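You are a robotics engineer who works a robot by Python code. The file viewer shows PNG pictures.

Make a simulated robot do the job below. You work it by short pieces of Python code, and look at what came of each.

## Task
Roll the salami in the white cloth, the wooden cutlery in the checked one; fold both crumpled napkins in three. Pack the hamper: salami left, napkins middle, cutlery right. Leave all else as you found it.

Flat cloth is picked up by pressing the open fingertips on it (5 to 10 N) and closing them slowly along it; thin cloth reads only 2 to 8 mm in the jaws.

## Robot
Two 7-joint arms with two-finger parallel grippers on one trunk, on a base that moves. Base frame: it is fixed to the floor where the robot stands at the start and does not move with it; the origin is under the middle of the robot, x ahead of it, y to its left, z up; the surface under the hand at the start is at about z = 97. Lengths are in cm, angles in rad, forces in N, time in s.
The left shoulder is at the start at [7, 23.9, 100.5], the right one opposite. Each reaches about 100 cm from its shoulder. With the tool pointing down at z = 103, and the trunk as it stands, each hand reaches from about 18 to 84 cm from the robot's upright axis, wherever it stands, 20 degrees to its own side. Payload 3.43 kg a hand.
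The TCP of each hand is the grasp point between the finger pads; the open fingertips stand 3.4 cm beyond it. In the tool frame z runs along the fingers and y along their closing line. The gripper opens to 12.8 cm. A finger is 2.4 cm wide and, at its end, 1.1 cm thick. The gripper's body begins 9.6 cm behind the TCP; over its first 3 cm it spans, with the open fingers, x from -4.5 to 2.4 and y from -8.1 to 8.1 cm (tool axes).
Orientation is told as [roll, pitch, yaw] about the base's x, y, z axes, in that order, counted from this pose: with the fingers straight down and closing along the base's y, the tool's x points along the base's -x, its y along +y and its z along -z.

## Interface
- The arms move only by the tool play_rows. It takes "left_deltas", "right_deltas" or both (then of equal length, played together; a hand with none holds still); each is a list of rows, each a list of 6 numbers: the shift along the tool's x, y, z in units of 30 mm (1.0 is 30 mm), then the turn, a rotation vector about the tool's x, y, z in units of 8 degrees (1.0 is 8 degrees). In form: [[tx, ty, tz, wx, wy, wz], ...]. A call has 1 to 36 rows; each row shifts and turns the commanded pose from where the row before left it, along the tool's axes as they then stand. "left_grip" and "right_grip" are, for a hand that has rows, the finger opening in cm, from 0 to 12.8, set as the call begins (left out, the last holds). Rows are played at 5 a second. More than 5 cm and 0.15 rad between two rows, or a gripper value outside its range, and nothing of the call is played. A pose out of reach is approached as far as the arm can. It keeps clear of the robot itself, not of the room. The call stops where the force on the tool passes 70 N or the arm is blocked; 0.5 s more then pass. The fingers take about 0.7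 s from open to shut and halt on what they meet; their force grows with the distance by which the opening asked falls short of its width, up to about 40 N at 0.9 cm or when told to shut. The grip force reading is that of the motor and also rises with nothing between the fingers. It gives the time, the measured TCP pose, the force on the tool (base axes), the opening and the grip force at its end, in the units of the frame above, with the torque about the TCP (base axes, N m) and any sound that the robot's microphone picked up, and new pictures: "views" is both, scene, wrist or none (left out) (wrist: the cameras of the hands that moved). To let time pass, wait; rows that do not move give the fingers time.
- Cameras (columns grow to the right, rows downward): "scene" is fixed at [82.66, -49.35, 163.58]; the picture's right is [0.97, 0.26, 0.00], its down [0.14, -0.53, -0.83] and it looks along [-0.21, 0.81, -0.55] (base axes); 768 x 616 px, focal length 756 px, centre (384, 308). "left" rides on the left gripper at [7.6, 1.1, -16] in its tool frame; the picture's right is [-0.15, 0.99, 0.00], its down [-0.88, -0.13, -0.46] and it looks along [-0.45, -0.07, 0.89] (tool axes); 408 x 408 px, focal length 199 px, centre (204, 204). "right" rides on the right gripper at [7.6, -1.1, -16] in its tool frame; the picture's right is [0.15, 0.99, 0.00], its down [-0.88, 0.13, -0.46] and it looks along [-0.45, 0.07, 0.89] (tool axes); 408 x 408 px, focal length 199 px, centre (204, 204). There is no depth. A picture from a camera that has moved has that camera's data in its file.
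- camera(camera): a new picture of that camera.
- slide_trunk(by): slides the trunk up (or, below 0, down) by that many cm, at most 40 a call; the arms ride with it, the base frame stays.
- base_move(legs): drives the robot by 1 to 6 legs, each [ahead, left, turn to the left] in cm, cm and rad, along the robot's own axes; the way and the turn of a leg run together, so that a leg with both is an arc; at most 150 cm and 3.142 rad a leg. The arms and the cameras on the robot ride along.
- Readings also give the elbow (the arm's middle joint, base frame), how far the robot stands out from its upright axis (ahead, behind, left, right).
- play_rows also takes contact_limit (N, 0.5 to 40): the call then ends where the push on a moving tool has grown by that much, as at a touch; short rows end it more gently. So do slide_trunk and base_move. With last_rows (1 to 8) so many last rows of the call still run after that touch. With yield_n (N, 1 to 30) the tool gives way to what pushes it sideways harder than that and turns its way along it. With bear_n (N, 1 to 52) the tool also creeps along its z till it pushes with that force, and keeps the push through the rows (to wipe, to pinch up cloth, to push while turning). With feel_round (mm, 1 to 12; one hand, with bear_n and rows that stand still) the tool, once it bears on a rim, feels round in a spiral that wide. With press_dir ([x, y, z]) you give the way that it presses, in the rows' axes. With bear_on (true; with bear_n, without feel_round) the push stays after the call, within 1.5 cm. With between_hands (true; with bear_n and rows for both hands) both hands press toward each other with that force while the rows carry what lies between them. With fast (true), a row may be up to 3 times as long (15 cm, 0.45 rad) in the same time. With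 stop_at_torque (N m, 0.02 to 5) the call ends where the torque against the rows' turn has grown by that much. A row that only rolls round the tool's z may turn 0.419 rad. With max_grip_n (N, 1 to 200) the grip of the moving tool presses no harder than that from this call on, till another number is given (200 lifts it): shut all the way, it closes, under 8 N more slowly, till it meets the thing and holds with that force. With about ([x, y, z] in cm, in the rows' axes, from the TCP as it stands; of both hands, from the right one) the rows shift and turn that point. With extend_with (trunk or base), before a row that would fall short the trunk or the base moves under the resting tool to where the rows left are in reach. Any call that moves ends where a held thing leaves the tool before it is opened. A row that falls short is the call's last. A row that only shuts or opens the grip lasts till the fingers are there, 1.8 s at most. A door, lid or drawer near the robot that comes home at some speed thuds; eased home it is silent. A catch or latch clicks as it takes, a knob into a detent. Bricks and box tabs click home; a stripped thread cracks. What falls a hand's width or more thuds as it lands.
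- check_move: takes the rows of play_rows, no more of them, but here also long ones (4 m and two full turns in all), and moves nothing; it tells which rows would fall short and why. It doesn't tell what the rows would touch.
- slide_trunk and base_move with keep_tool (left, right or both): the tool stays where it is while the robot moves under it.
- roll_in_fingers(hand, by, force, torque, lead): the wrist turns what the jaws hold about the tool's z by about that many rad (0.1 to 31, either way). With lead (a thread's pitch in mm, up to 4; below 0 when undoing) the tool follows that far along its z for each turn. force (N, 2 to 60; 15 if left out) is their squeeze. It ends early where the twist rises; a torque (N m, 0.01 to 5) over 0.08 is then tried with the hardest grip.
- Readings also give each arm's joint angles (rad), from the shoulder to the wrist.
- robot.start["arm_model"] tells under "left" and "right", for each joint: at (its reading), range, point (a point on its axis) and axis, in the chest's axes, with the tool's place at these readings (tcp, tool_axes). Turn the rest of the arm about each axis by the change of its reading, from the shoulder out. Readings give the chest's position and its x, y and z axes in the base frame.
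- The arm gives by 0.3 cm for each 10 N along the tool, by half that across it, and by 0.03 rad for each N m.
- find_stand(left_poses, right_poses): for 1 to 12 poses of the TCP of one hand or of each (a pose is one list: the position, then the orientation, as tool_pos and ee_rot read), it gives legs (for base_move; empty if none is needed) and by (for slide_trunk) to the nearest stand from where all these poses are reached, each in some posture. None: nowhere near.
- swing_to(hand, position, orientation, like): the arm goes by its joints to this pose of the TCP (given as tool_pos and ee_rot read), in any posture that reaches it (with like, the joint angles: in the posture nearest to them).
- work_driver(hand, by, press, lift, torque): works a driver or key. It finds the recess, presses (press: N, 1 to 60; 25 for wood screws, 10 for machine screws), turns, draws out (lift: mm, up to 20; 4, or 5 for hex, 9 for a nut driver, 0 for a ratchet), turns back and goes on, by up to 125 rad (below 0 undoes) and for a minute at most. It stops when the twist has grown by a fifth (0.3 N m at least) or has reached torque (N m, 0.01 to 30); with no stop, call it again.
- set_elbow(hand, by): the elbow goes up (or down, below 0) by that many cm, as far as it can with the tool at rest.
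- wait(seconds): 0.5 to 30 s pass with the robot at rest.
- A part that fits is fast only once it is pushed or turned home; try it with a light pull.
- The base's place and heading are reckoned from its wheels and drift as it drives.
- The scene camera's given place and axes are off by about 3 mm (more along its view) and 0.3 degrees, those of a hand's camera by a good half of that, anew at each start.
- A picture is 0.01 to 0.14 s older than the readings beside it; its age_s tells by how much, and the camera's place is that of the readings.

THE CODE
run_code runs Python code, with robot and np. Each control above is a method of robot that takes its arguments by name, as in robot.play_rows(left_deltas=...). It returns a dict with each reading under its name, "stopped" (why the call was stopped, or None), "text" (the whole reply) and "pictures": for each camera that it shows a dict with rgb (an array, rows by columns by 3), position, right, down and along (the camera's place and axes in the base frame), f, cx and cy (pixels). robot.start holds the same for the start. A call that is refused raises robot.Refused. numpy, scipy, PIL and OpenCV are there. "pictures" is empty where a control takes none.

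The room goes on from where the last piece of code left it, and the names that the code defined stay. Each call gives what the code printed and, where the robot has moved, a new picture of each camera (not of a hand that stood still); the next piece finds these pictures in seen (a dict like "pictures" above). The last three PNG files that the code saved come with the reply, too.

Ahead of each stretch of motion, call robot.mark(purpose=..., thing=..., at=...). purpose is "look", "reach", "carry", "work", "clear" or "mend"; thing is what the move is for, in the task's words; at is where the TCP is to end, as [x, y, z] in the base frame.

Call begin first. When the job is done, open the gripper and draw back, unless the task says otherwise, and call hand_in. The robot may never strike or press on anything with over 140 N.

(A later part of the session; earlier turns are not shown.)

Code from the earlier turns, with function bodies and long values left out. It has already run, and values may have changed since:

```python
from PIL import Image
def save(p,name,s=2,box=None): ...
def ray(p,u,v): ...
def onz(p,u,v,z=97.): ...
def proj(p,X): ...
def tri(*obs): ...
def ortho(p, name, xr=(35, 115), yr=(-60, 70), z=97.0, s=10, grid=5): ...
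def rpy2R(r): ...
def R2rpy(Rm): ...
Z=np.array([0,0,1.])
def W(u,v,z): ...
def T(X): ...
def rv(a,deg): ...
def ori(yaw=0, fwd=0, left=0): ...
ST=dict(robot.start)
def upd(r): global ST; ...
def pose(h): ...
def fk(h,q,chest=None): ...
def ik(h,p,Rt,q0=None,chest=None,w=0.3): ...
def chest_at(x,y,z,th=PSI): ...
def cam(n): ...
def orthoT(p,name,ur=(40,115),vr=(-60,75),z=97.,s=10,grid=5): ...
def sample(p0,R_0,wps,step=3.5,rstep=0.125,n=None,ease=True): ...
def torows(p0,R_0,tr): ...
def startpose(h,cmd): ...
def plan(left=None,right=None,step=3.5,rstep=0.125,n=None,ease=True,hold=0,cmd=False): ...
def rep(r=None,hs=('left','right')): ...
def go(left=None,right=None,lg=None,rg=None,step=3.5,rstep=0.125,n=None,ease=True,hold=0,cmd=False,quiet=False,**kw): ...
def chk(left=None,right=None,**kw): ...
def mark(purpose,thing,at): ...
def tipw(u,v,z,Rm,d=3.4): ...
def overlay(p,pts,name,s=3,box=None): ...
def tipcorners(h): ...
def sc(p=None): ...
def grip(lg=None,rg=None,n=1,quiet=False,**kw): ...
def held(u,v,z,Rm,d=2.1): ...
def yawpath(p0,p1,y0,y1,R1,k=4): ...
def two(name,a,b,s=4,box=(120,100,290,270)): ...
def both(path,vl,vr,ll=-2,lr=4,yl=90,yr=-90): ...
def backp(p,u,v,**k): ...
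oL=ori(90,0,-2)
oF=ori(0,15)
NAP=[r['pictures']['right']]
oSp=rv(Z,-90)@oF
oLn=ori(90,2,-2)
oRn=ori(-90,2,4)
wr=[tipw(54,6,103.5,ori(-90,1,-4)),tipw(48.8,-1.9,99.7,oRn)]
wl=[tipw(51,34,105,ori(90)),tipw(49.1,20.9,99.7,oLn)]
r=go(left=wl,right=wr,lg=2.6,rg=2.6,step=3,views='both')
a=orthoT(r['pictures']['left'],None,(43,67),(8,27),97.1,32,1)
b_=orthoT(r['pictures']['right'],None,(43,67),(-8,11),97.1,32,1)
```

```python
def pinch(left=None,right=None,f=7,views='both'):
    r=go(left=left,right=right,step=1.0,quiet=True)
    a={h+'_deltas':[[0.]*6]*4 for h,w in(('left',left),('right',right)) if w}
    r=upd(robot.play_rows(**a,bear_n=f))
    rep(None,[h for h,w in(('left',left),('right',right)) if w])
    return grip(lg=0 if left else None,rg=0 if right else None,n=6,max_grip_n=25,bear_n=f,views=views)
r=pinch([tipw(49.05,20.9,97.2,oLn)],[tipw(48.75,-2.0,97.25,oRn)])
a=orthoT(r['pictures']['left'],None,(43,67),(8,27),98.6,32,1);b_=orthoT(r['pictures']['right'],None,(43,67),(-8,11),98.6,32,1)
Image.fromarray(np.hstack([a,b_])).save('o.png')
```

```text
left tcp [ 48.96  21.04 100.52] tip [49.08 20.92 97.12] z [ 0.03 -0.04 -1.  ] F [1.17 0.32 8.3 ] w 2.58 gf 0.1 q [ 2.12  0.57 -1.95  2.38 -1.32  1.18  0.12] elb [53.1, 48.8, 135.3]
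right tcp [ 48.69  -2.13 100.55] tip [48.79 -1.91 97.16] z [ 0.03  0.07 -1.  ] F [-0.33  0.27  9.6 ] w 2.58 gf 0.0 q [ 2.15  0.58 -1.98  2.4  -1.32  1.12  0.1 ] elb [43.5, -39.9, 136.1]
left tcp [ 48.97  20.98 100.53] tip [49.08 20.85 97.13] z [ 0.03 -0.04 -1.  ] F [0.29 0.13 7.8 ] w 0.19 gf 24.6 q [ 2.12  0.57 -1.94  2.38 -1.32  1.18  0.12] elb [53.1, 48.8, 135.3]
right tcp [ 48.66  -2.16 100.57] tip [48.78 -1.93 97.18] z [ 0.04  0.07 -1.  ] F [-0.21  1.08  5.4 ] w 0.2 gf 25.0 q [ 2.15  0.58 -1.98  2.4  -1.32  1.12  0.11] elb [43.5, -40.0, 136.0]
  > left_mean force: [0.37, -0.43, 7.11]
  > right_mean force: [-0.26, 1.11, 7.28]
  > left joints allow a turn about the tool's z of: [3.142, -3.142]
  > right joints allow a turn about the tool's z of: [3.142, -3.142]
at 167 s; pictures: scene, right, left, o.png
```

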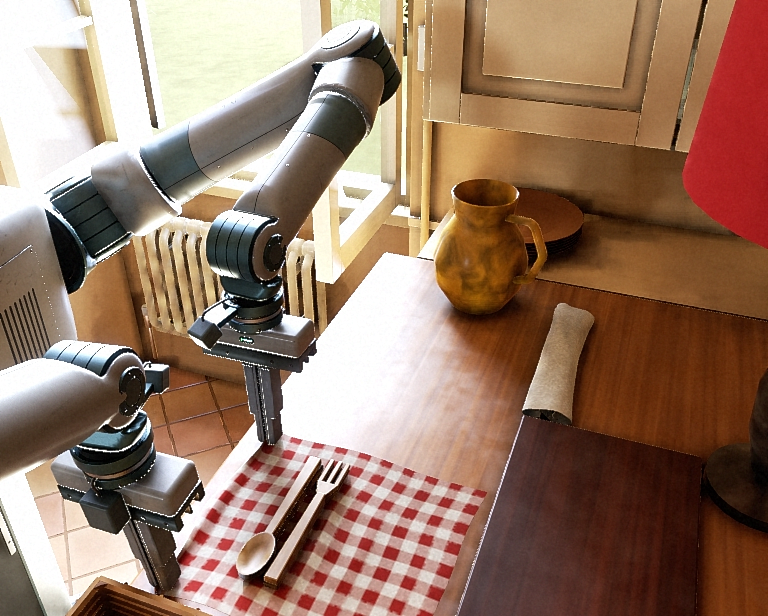

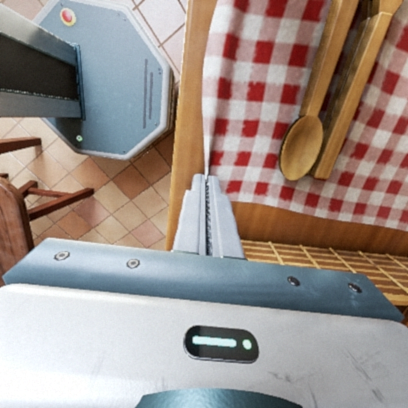

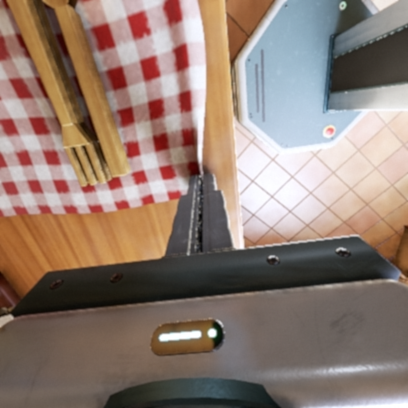

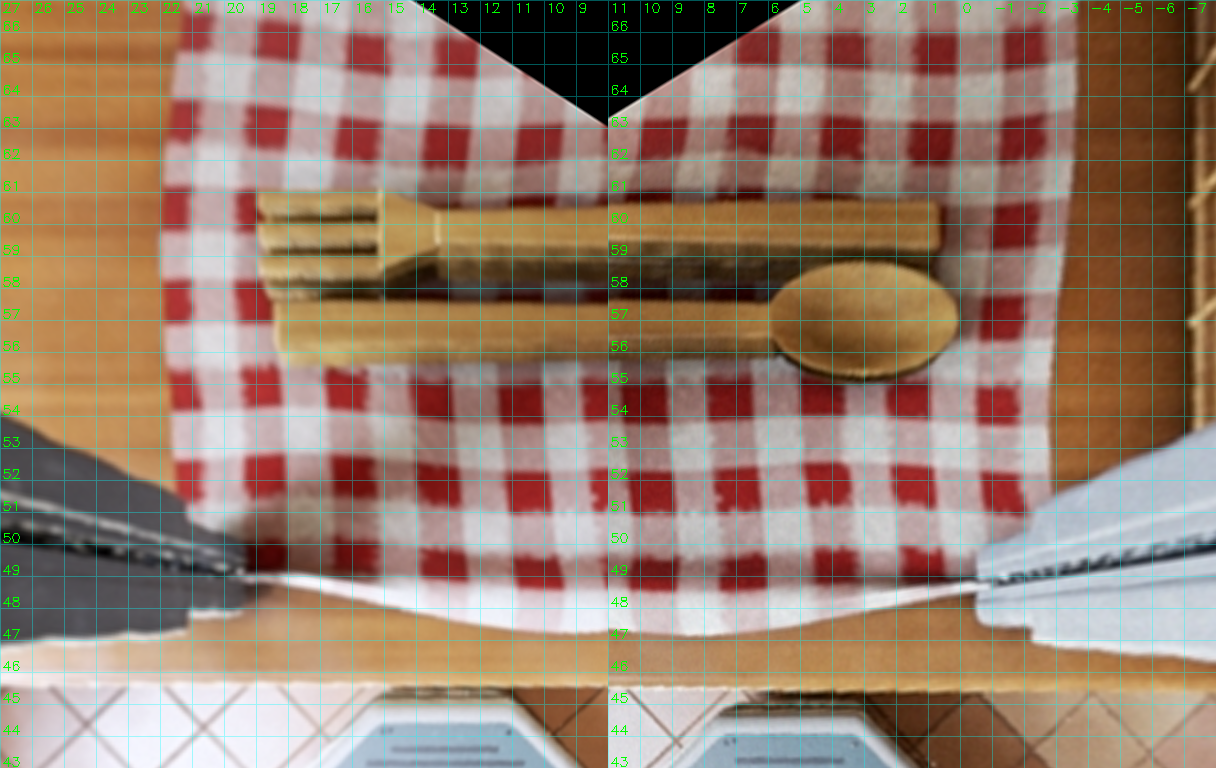

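```python
pl=[(49.7,99.6,0),(52,101.9,-4),(55.5,102.8,-12),(58.6,101.6,-20),(60.5,99.4,-25)]
pr=[(49.5,99.6,0),(51.8,101.8,-4),(55.2,102.6,-12),(58.1,101.5,-20),(59.9,99.4,-25)]
wl=[tipw(u,20.85,z,ori(90,t,-2)) for u,z,t in pl];wr=[tipw(u,-1.9,z,ori(-90,t,4)) for u,z,t in pr]
mark('work','checked cloth',wl[-1][0])
r=go(left=wl,right=wr,step=1.5,views='both')
a=orthoT(r['pictures']['left'],None,(48,72),(8,27),98.8,32,1);b_=orthoT(r['pictures']['right'],None,(48,72),(-8,11),98.8,32,1)
Image.fromarray(np.hstack([a,b_])).save('o.png')
two('w.png',r['pictures']['left'],r['pictures']['right'],3,(80,0,320,260))
```

```text
rows 13 t 170.5
left tcp [ 61.95  20.93 102.28] tip [60.51 20.8  99.2 ] z [-0.42 -0.04 -0.9 ] F [-0.55 -0.56 -0.9 ] w 0.19 gf 25.1 q [ 1.92  0.46 -1.91  1.62 -0.86  1.57 -0.53] elb [57.6, 44.1, 129.2]
right tcp [ 61.36  -2.12 102.27] tip [59.92 -1.91 99.2 ] z [-0.42  0.06 -0.9 ] F [-0.56 -0.46  0.4 ] w 0.19 gf 24.6 q [ 1.93  0.48 -1.92  1.65 -0.85  1.53 -0.53] elb [49.1, -36.7, 129.4]
  > left joints allow a turn about the tool's z of: [2.618, -3.84]
  > right joints allow a turn about the tool's z of: [3.84, -2.618]
at 171 s; pictures: scene, right, left, o.png, w.png
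```

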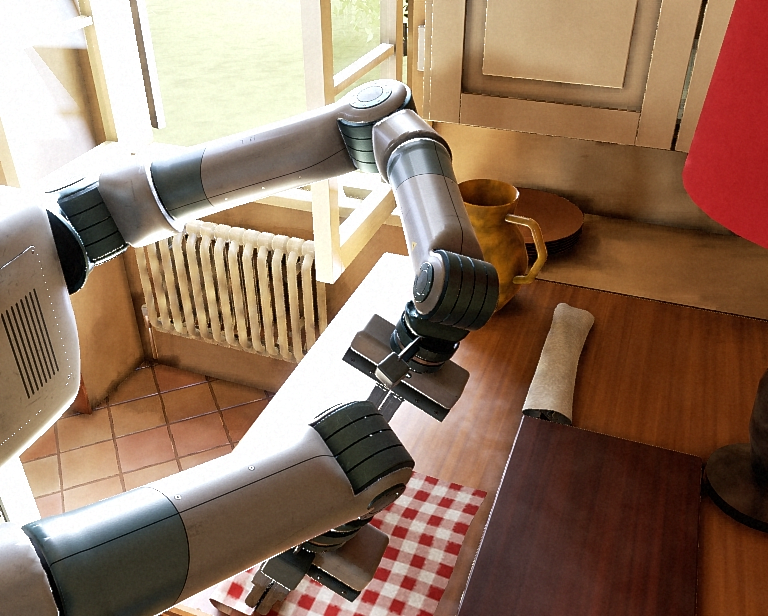

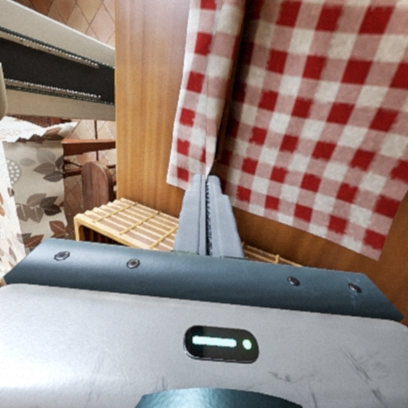

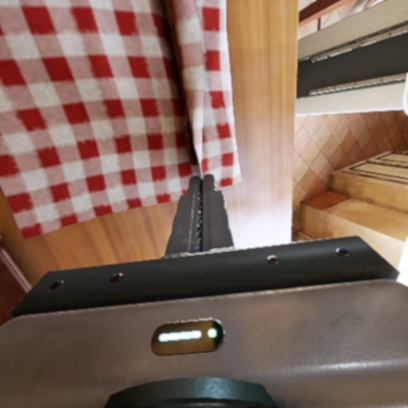

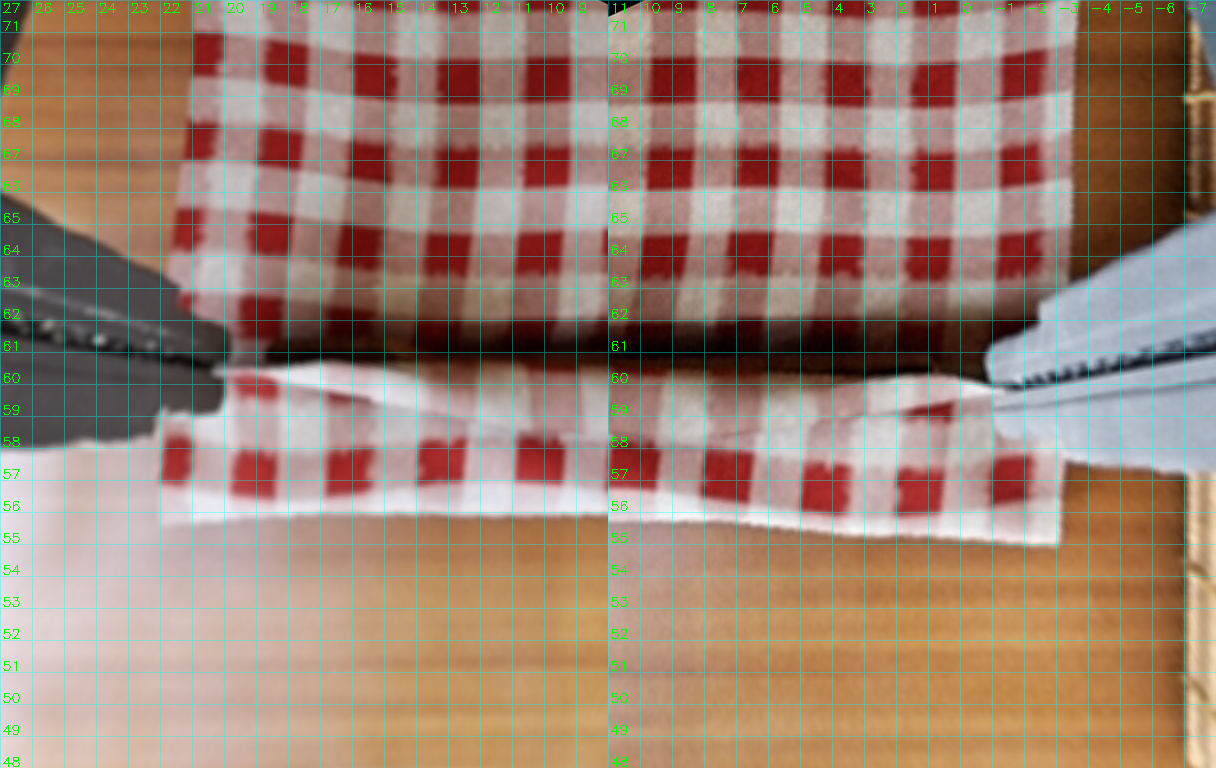

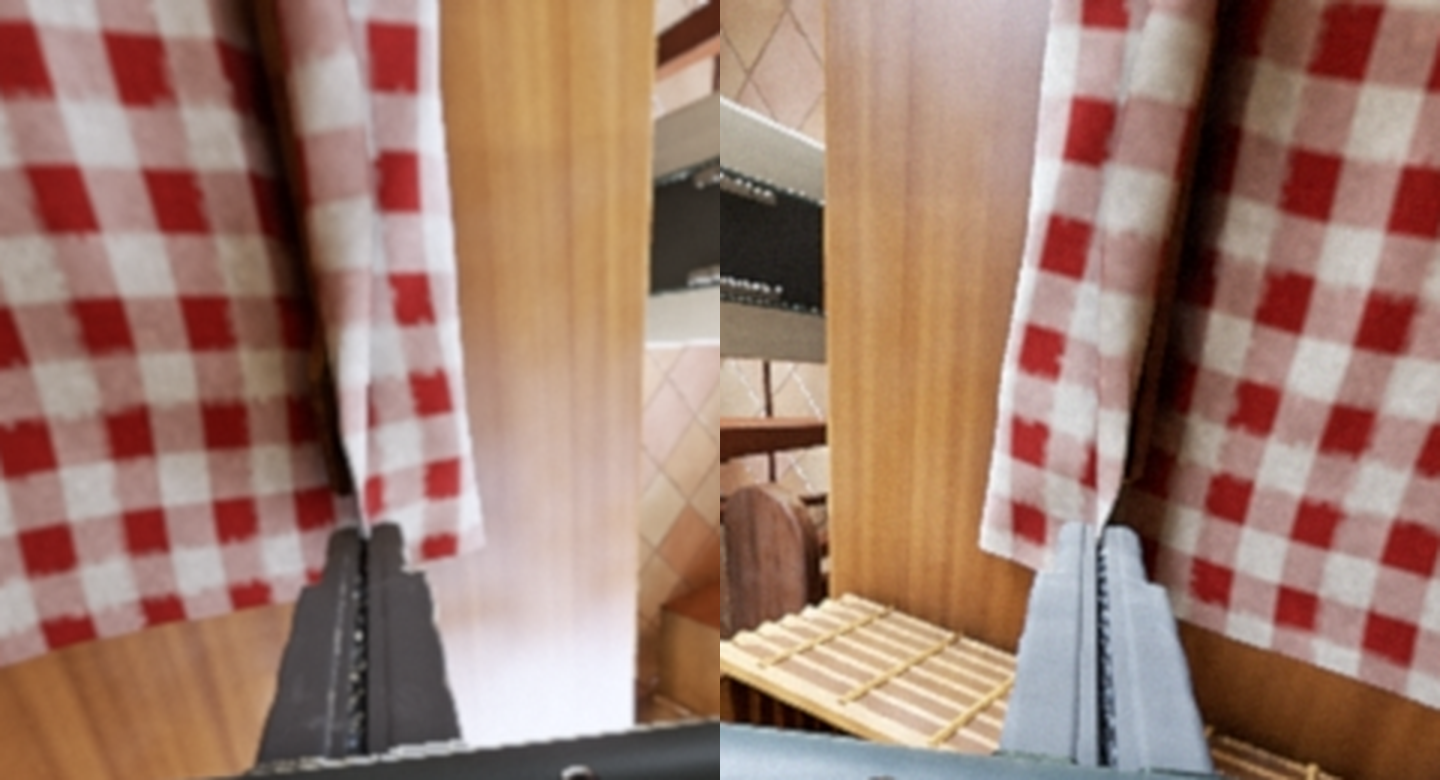

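```python
mark('clear','checked cloth',tipw(64,20.8,100,ori(90,-22,-2))[0])
r=grip(lg=1.2,rg=1.2,n=2,quiet=True)
pl=[(62.3,98.5,-25),(64,98.6,-24),(67,101,-16)]
pr=[(61.8,98.5,-25),(63.6,98.6,-24),(66.6,101,-16)]
r=go(left=[tipw(u,20.85,z,ori(90,t,-2)) for u,z,t in pl],right=[tipw(u,-1.9,z,ori(-90,t,4)) for u,z,t in pr],step=1.3,views='both',quiet=True)
PE=r['pictures']
oLf=ori(90,-2,-2);oRf=ori(-90,-2,4)
mark('reach','checked cloth',tipw(75.7,20.2,97.2,oLf)[0])
r=go(left=[tipw(75.5,20.2,100.2,oLf)],right=[tipw(75.2,-2.4,100.2,oRf)],lg=2.6,rg=2.6,step=2.5,views='both')
a=orthoT(r['pictures']['left'],None,(52,82),(8,27),97.1,30,1);b_=orthoT(r['pictures']['right'],None,(52,82),(-8,11),97.1,30,1)
Image.fromarray(np.hstack([a,b_])).save('o.png')
a=orthoT(PE['left'],None,(50,70),(8,27),98.6,32,1);b_=orthoT(PE['right'],None,(50,70),(-8,11),98.6,32,1)
Image.fromarray(np.hstack([a,b_])).save('o2.png')
```

```text
rows 5 t 175.1
left tcp [ 75.59  20.29 103.57] tip [ 75.47  20.19 100.17] z [-0.04 -0.03 -1.  ] F [ 0.18 -0.79 -0.5 ] w 2.59 gf 0.1 q [ 1.95  0.38 -1.92  1.41 -1.15  1.44 -0.64] elb [58.0, 40.7, 130.7]
right tcp [ 75.37  -2.63 103.65] tip [ 75.25  -2.38 100.26] z [-0.04  0.07 -1.  ] F [-0.58  0.75  0.6 ] w 2.59 gf 0.0 q [ 1.96  0.42 -1.94  1.44 -1.12  1.39 -0.66] elb [49.8, -34.3, 131.0]
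  > left joints allow a turn about the tool's z of: [2.443, -3.84]
  > right joints allow a turn about the tool's z of: [4.014, -2.443]
at 175 s; pictures: scene, right, left, o.png, o2.png
```

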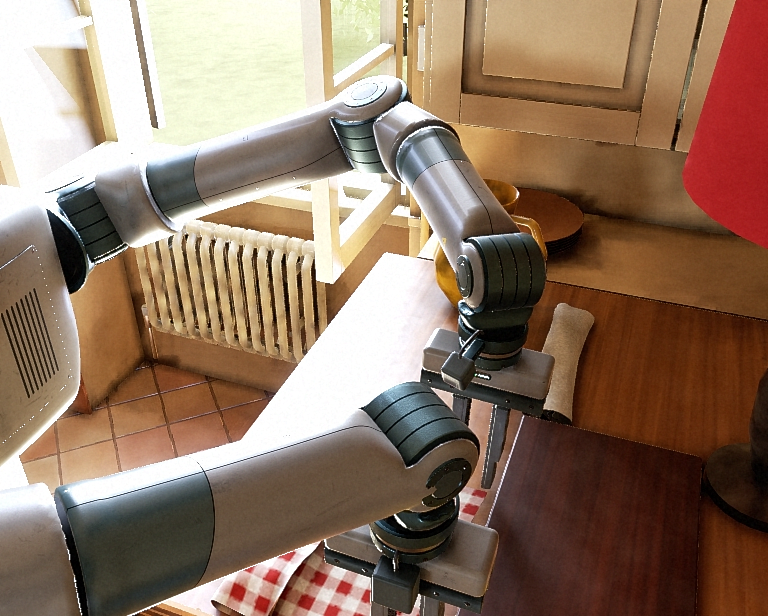

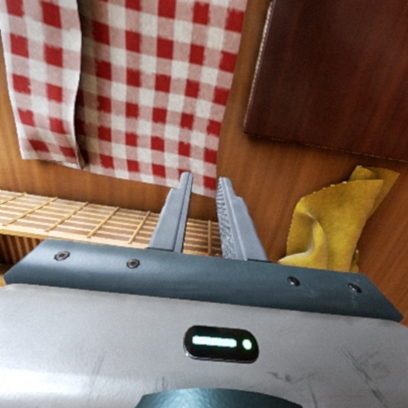

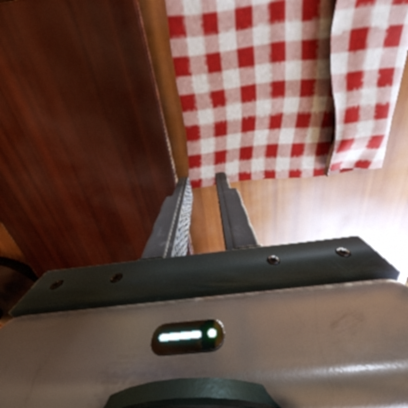

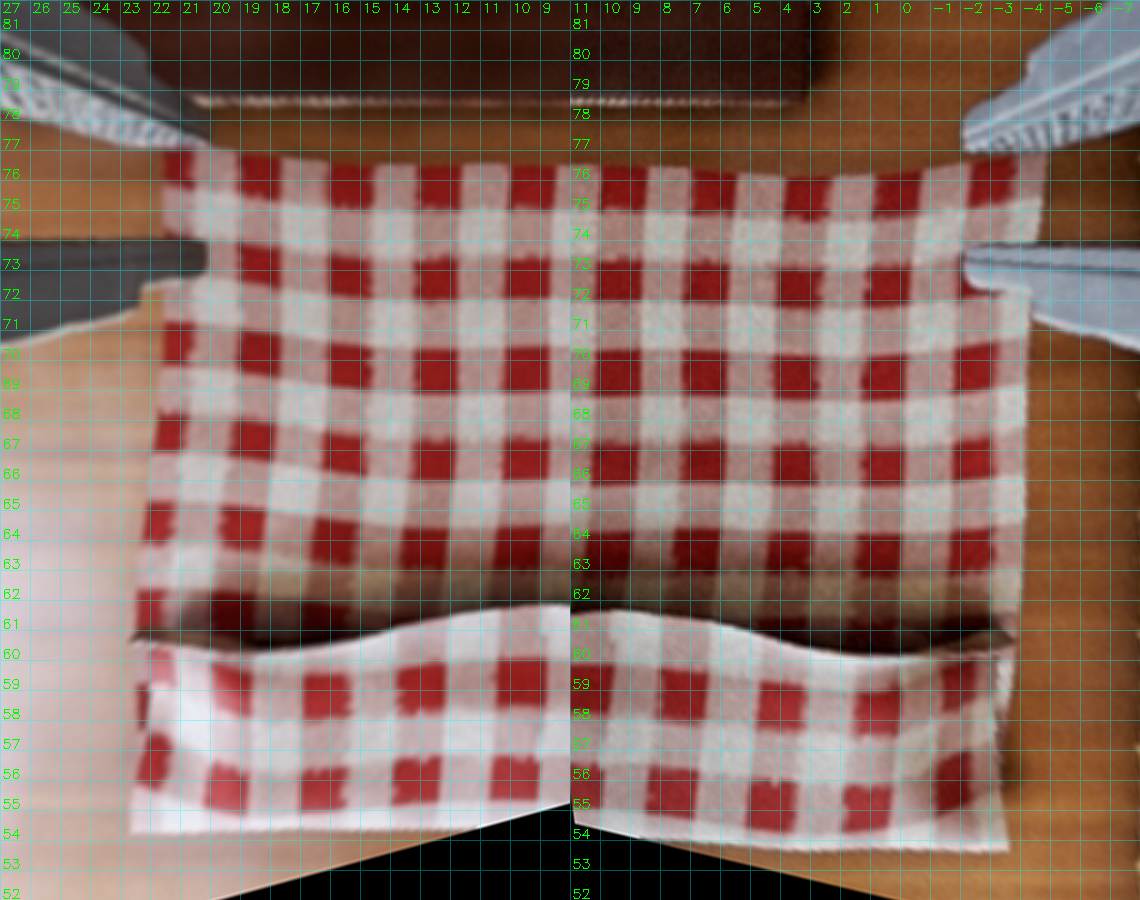

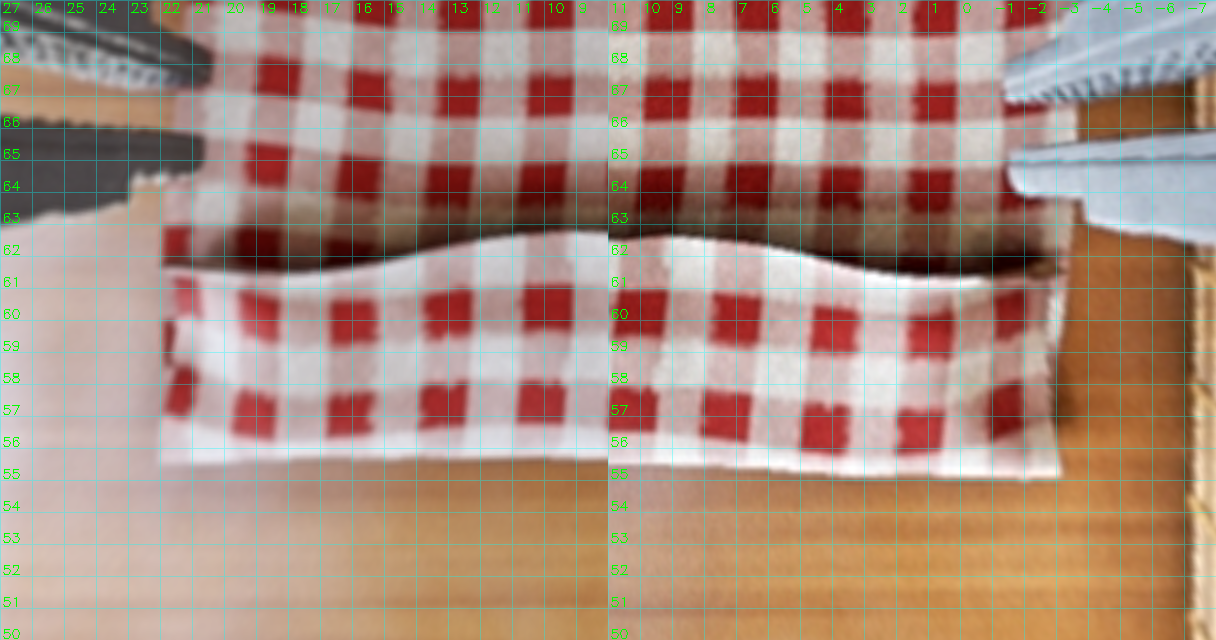

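```python
r=pinch([tipw(75.75,19.4,97.2,oLf)],[tipw(75.85,-2.7,97.25,oRf)])
two('w0.png',r['pictures']['left'],r['pictures']['right'],3,(80,0,320,260))
if 0.1<ST['left_gripper_width']<0.5 and 0.1<ST['right_gripper_width']<0.5:
    pp=[(73.8,102.3,0),(68.6,107.8,4),(62,109.6,10),(55.3,107.4,16),(51.2,102.8,21),(50.5,98.1,24)]
    wl=[tipw(u,19.4,z,ori(90,t,-2)) for u,z,t in pp];wr=[tipw(u,-2.7,z,ori(-90,t,4)) for u,z,t in pp]
    chk(left=wl+[tipw(47,19.4,98.1,ori(90,24,-2))],right=wr+[tipw(47,-2.7,98.1,ori(-90,24,4))])
```

```text
left tcp [ 75.89  19.49 100.57] tip [75.8  19.37 97.17] z [-0.03 -0.04 -1.  ] F [-0.36  0.57  8.9 ] w 2.58 gf 0.0 q [ 1.9   0.37 -1.93  1.41 -1.18  1.39 -0.62] elb [58.7, 40.2, 129.0]
right tcp [ 75.96  -2.89 100.56] tip [75.86 -2.65 97.17] z [-0.03  0.07 -1.  ] F [1.01 0.91 7.3 ] w 2.6 gf 0.6 q [ 1.92  0.42 -1.95  1.43 -1.15  1.35 -0.66] elb [50.4, -34.4, 129.2]
left tcp [ 75.89  19.5  100.55] tip [75.78 19.38 97.15] z [-0.03 -0.04 -1.  ] F [ 0.4  -0.97  6.4 ] w 0.0 gf 0.3 q [ 1.9   0.37 -1.92  1.41 -1.18  1.39 -0.62] elb [58.7, 40.2, 128.9]
right tcp [ 75.9   -2.86 100.59] tip [75.8  -2.61 97.2 ] z [-0.03  0.07 -1.  ] F [-1.25  0.48  7.6 ] w 0.2 gf 24.5 q [ 1.92  0.42 -1.95  1.43 -1.16  1.36 -0.66] elb [50.4, -34.5, 129.1]
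  > left_mean force: [0.34, -0.74, 7.07]
  > right_mean force: [-1.22, 0.59, 7.19]
  > left joints allow a turn about the tool's z of: [2.443, -3.84]
  > right joints allow a turn about the tool's z of: [3.84, -2.269]
at 184 s; pictures: scene, right, left, w0.png
```

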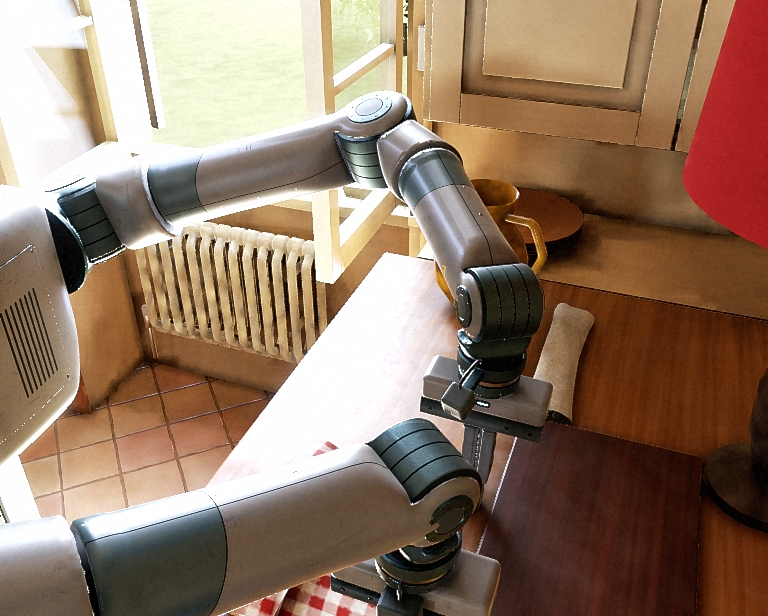

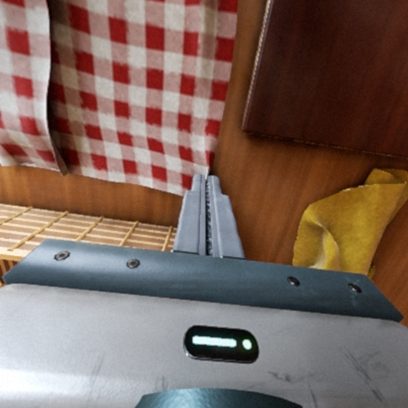

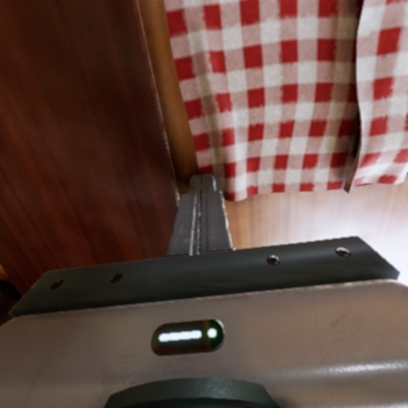

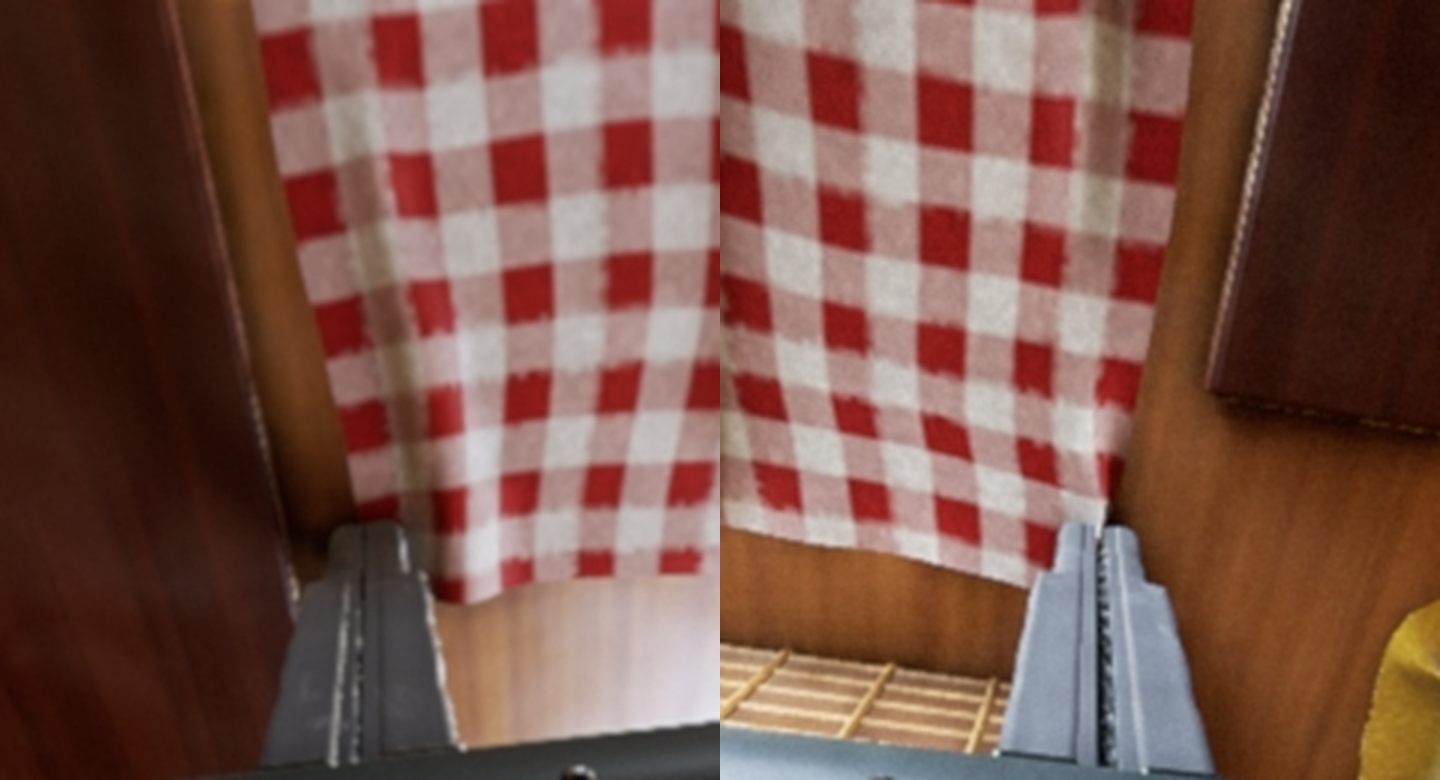

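```python
mark('mend','checked cloth',tipw(75.4,19.6,97.2,oL)[0])
r=go(left=[tipw(75.6,19.5,98.6,oL)],step=1.0,quiet=True)
r=go(left=[tipw(75.45,19.6,98.5,oL)],lg=3.0,hold=1,views='wrist')
orthoT(r['pictures']['left'],'o.png',(66,82),(10,27),97.1,40,1)
```

```text
rows 2 t 185.2
left tcp [ 75.41  19.66 101.91] tip [75.42 19.54 98.51] z [ 0.   -0.03 -1.  ] F [ 0.55 -0.45 -0.3 ] w 3.0 gf 0.2 q [ 1.93  0.39 -1.92  1.46 -1.2   1.38 -0.58] elb [58.2, 41.0, 130.0]
  > left joints allow a turn about the tool's z of: [2.443, -3.84]
at 185 s; pictures: scene, left, o.png
```

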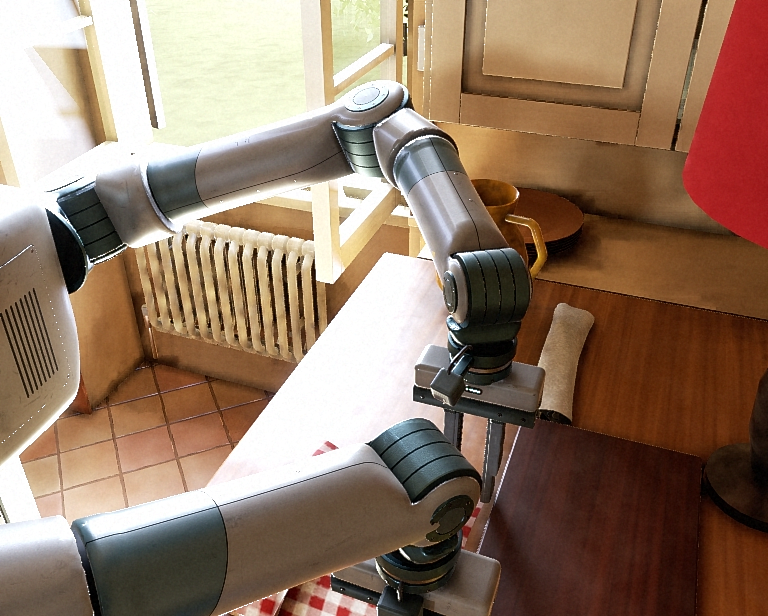

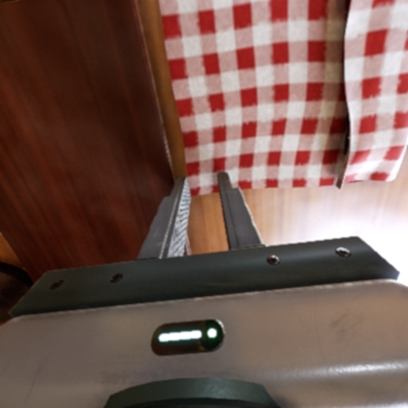

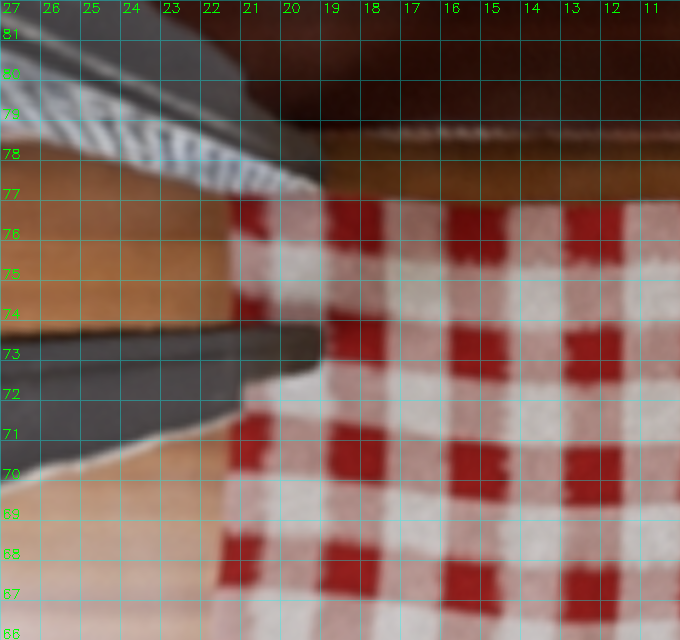

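```python
r=pinch([tipw(75.2,19.6,97.2,ori(90,0.3,-2))],None)
save(r['pictures']['left'],'l.png',4,(110,40,300,260))
```

```text
left tcp [ 75.22  19.75 100.55] tip [75.23 19.64 97.15] z [ 0.   -0.03 -1.  ] F [ 0.74 -0.33  8.2 ] w 2.99 gf 0.1 q [ 1.91  0.39 -1.93  1.47 -1.22  1.36 -0.58] elb [58.4, 41.1, 129.19]
left tcp [ 75.19  19.68 100.56] tip [75.21 19.57 97.16] z [ 0.01 -0.04 -1.  ] F [ 1.12 -2.1   6.8 ] w 0.19 gf 24.8 q [ 1.91  0.39 -1.92  1.48 -1.22  1.36 -0.58] elb [58.4, 41.3, 129.2]
  > left_mean force: [0.79, -1.87, 6.81]
  > right_mean force: [-1.32, 0.73, 8.34]
  > left joints allow a turn about the tool's z of: [2.443, -3.84]
at 189 s; pictures: scene, left, l.png
```

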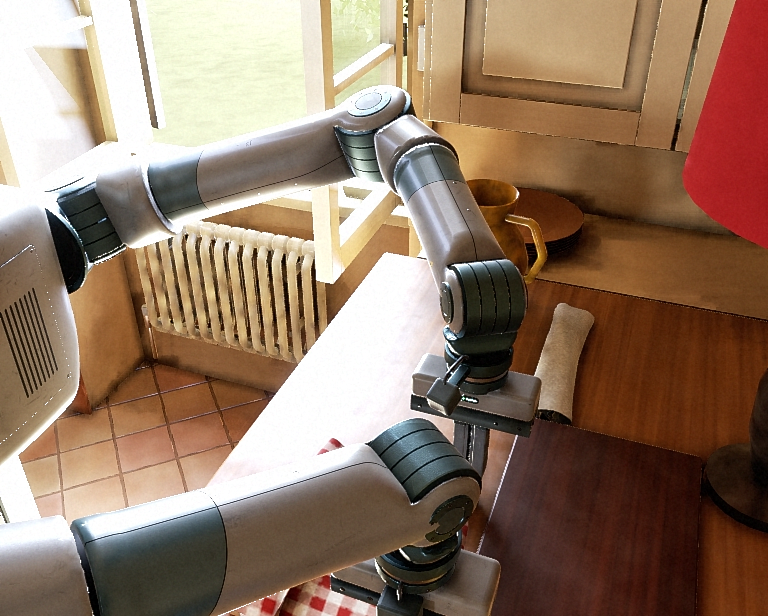

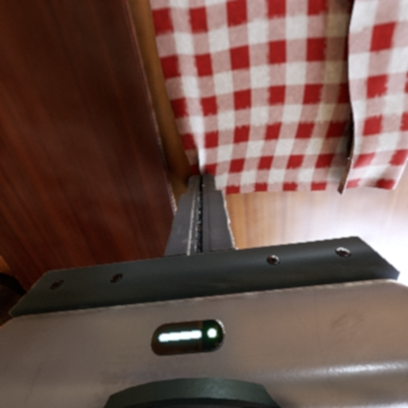

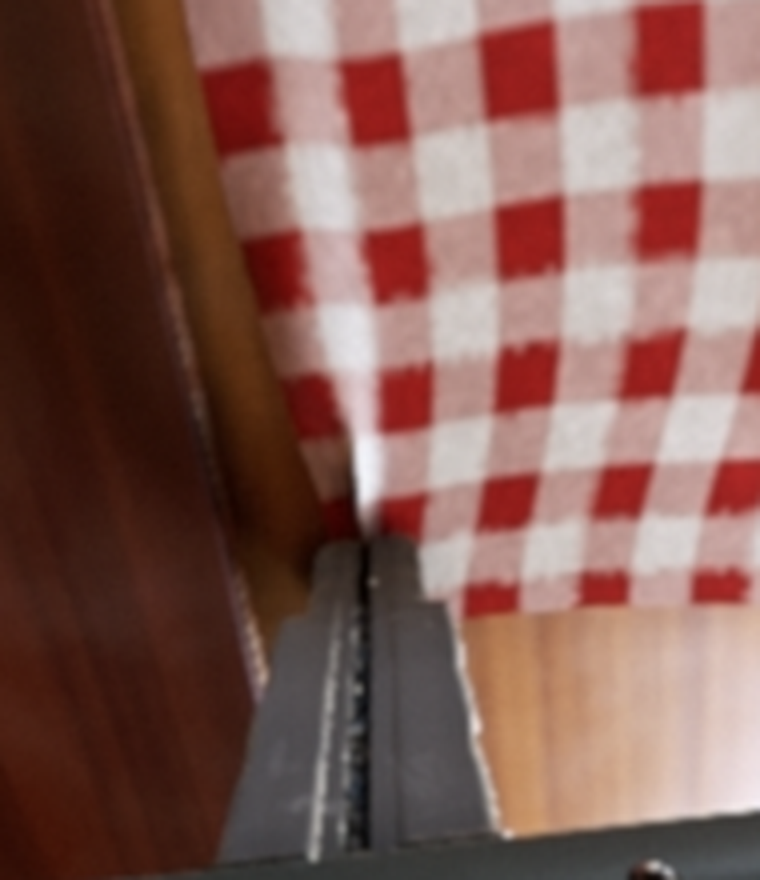

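```python
pl=[(73.4,102.0,0),(68.6,107.2,4),(62.4,108.8,10),(56.2,106.8,16),(52.4,102.5,21),(51.8,98.2,24)]
pr=[(74,102.3,0),(68.8,107.8,4),(62.3,109.6,10),(55.6,107.4,16),(51.5,102.8,21),(50.8,98.2,24)]
wl=[tipw(u,19.55,z,ori(90,t,-2)) for u,z,t in pl];wr=[tipw(u,-2.6,z,ori(-90,t,4)) for u,z,t in pr]
chk(left=wl+[tipw(48,19.55,98.1,ori(90,24,-2))],right=wr+[tipw(47,-2.6,98.1,ori(-90,24,4))])
mark('work','checked cloth',wl[-1][0])
r=go(left=wl,right=wr,step=2.0,views='both')
a=orthoT(r['pictures']['left'],None,(44,68),(8,27),98.4,30,1);b_=orthoT(r['pictures']['right'],None,(44,68),(-8,11),98.4,30,1)
Image.fromarray(np.hstack([a,b_])).save('o.png')
save(r['pictures']['scene'],'s.png',5,(150,420,400,616))
```

```text
14 left hand would fall short: row 12, 13, 14 (row 12: joint 4 at its end (1 is at the shoulder); short by 2.8 cm and 0.035 rad; the last pose is in reach with the trunk moved by -15.0 cm; with extend_with the robot looks for a place from which the rows are in reach)
right hand would fall short: row 11, 12, 13, 14 (row 11: joint 4 at its end (1 is at the shoulder); short by 1.9 cm and 0.017 rad; the last pose is in reach with the trunk moved by -15.0 cm; with extend_with the robot looks for a place from which the rows are in reach)
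rows 21 t 193.6
left tcp [ 51.09  19.65 104.87] tip [ 52.32  19.53 101.7 ] z [ 0.36 -0.04 -0.93] F [ 1.2  -0.98  0.4 ] w 0.19 gf 24.9 q [ 2.24  0.51 -1.91  2.5  -1.57  1.22  0.39] elb [51.3, 46.6, 140.0]
right tcp [ 50.65  -2.95 106.13] tip [ 51.82  -2.72 102.95] z [ 0.35  0.07 -0.94] F [-0.   1.   1.3] w 0.2 gf 24.5 q [ 2.29  0.6  -1.92  2.52 -1.53  1.19  0.3 ] elb [40.2, -40.3, 140.1]
  > right hand out of reach, approached as far as the arm can: row 18 (row 18: joint 4 at its end (1 is at the shoulder); short by 1.0 cm and 0.017 rad)
  > left joints allow a turn about the tool's z of: [3.316, -2.618]
  > right joints allow a turn about the tool's z of: [2.618, -3.316]
at 194 s; pictures: scene, right, left, o.png, s.png
```

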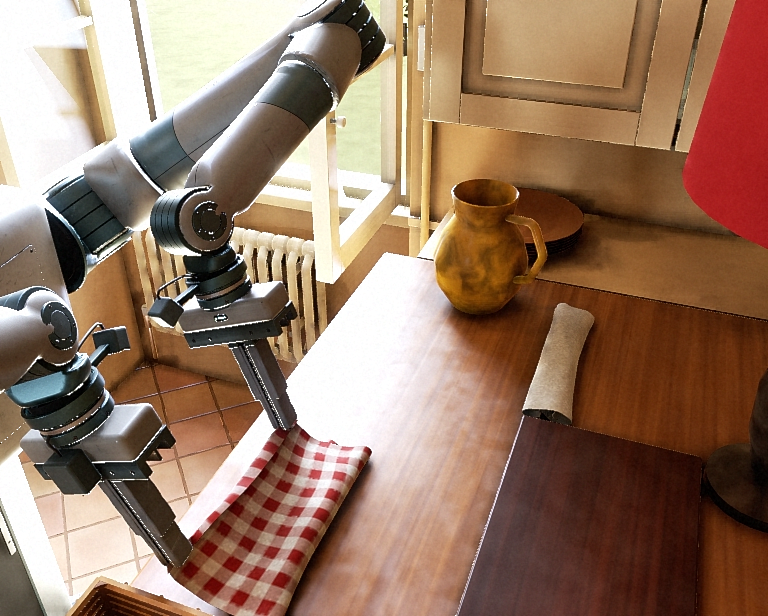

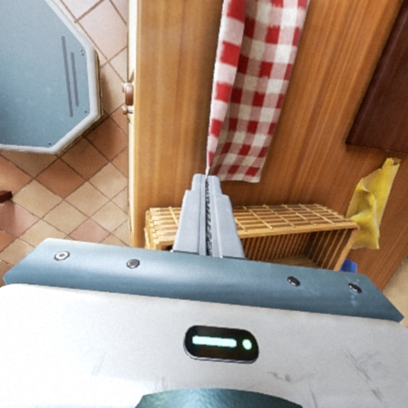

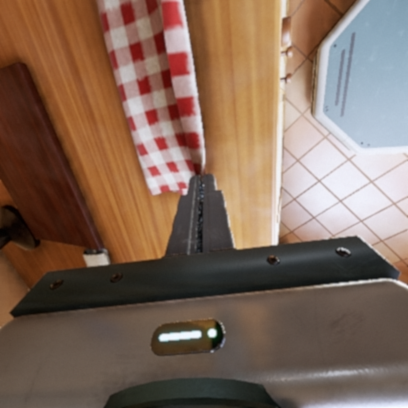

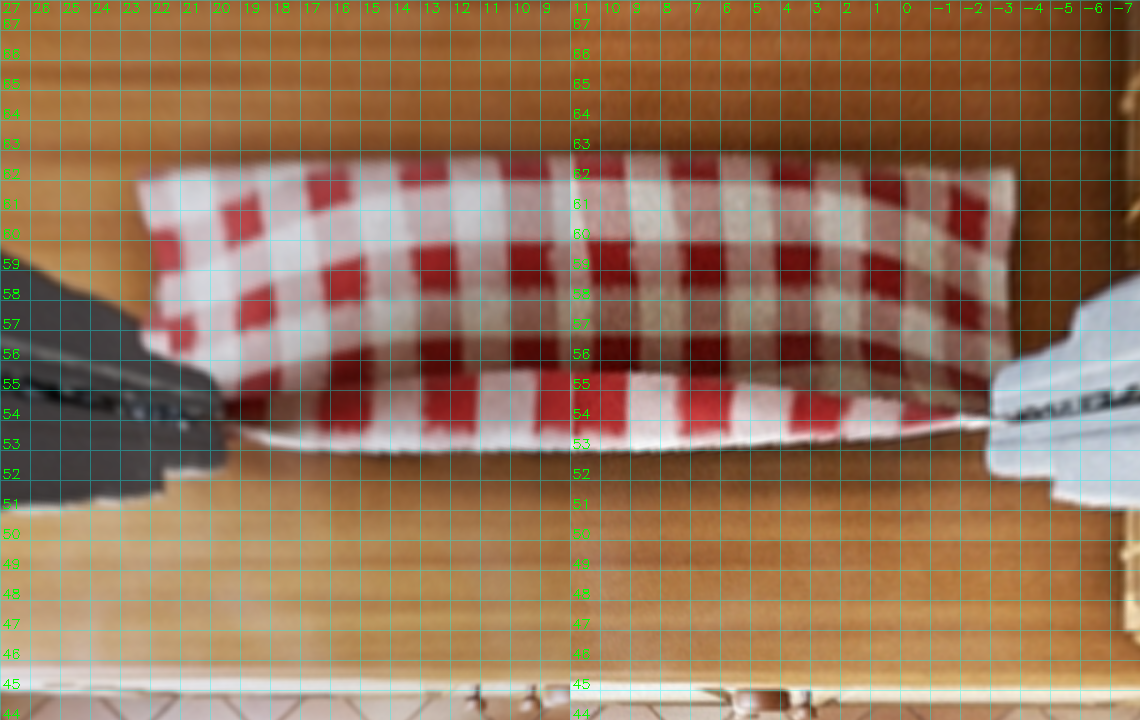

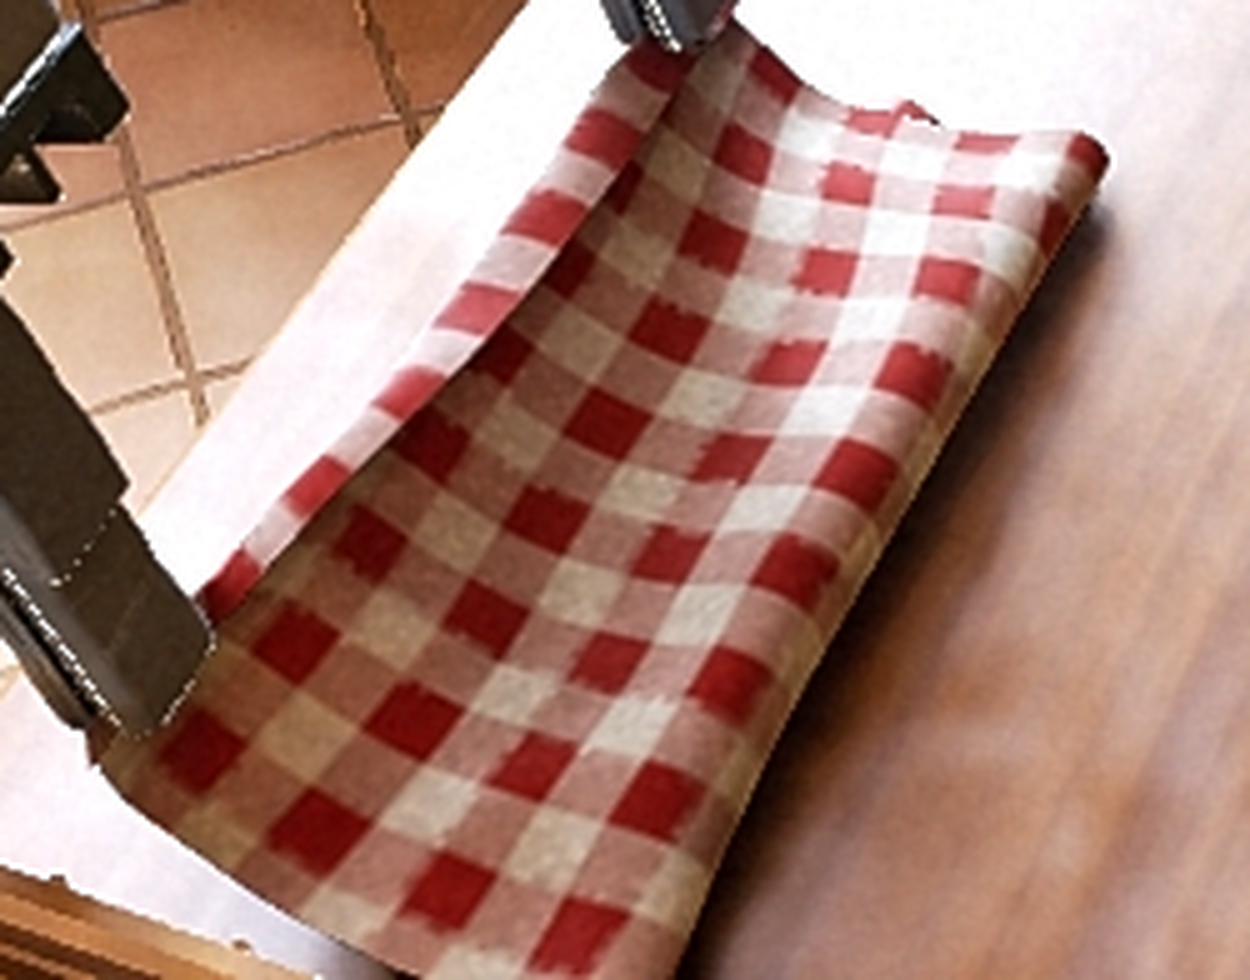

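```python
def ok(left=None,right=None,**kw):
    out,hs=plan(left,right,**kw)
    if len(next(iter(out.values())))>36:
        out={h+'_deltas':torows(*pose(h),sample(*pose(h),w,n=36)) for h,w in hs.items()}
    t=robot.check_move(**out)['text']
    if 'every row is in reach' not in t: print('CHECK:',t);return False
    return True
wl=[tipw(51.0,19.55,98.3,ori(90,6,-2))];wr=[tipw(50.0,-2.6,98.3,ori(-90,6,4))]
if ok(left=wl+[tipw(47.5,19.55,98.1,ori(90,4,-2))],right=wr+[tipw(46.5,-2.6,98.1,ori(-90,4,4))]):
    r=go(left=wl,right=wr,step=1.0,views='both')
    a=orthoT(r['pictures']['left'],None,(44,68),(8,27),98.4,30,1);b_=orthoT(r['pictures']['right'],None,(44,68),(-8,11),98.4,30,1)
    Image.fromarray(np.hstack([a,b_])).save('o.png')
    save(r['pictures']['scene'],'s.png',5,(150,420,400,616))
```

```text
rows 7 t 195.6
left tcp [ 50.61  19.68 101.7 ] tip [50.98 19.57 98.32] z [ 0.11 -0.03 -0.99] F [ 0.96 -0.51 -0.1 ] w 0.19 gf 24.2 q [ 2.13  0.54 -1.92  2.37 -1.38  1.2   0.16] elb [53.4, 47.4, 136.1]
right tcp [ 49.58  -2.77 101.65] tip [49.94 -2.53 98.28] z [ 0.11  0.07 -0.99] F [0.07 0.31 1.2 ] w 0.19 gf 25.2 q [ 2.16  0.6  -1.96  2.42 -1.38  1.15  0.15] elb [42.7, -40.9, 136.3]
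  > left joints allow a turn about the tool's z of: [3.142, -3.142]
  > right joints allow a turn about the tool's z of: [3.142, -3.142]
at 196 s; pictures: scene, right, left, o.png, s.png
```

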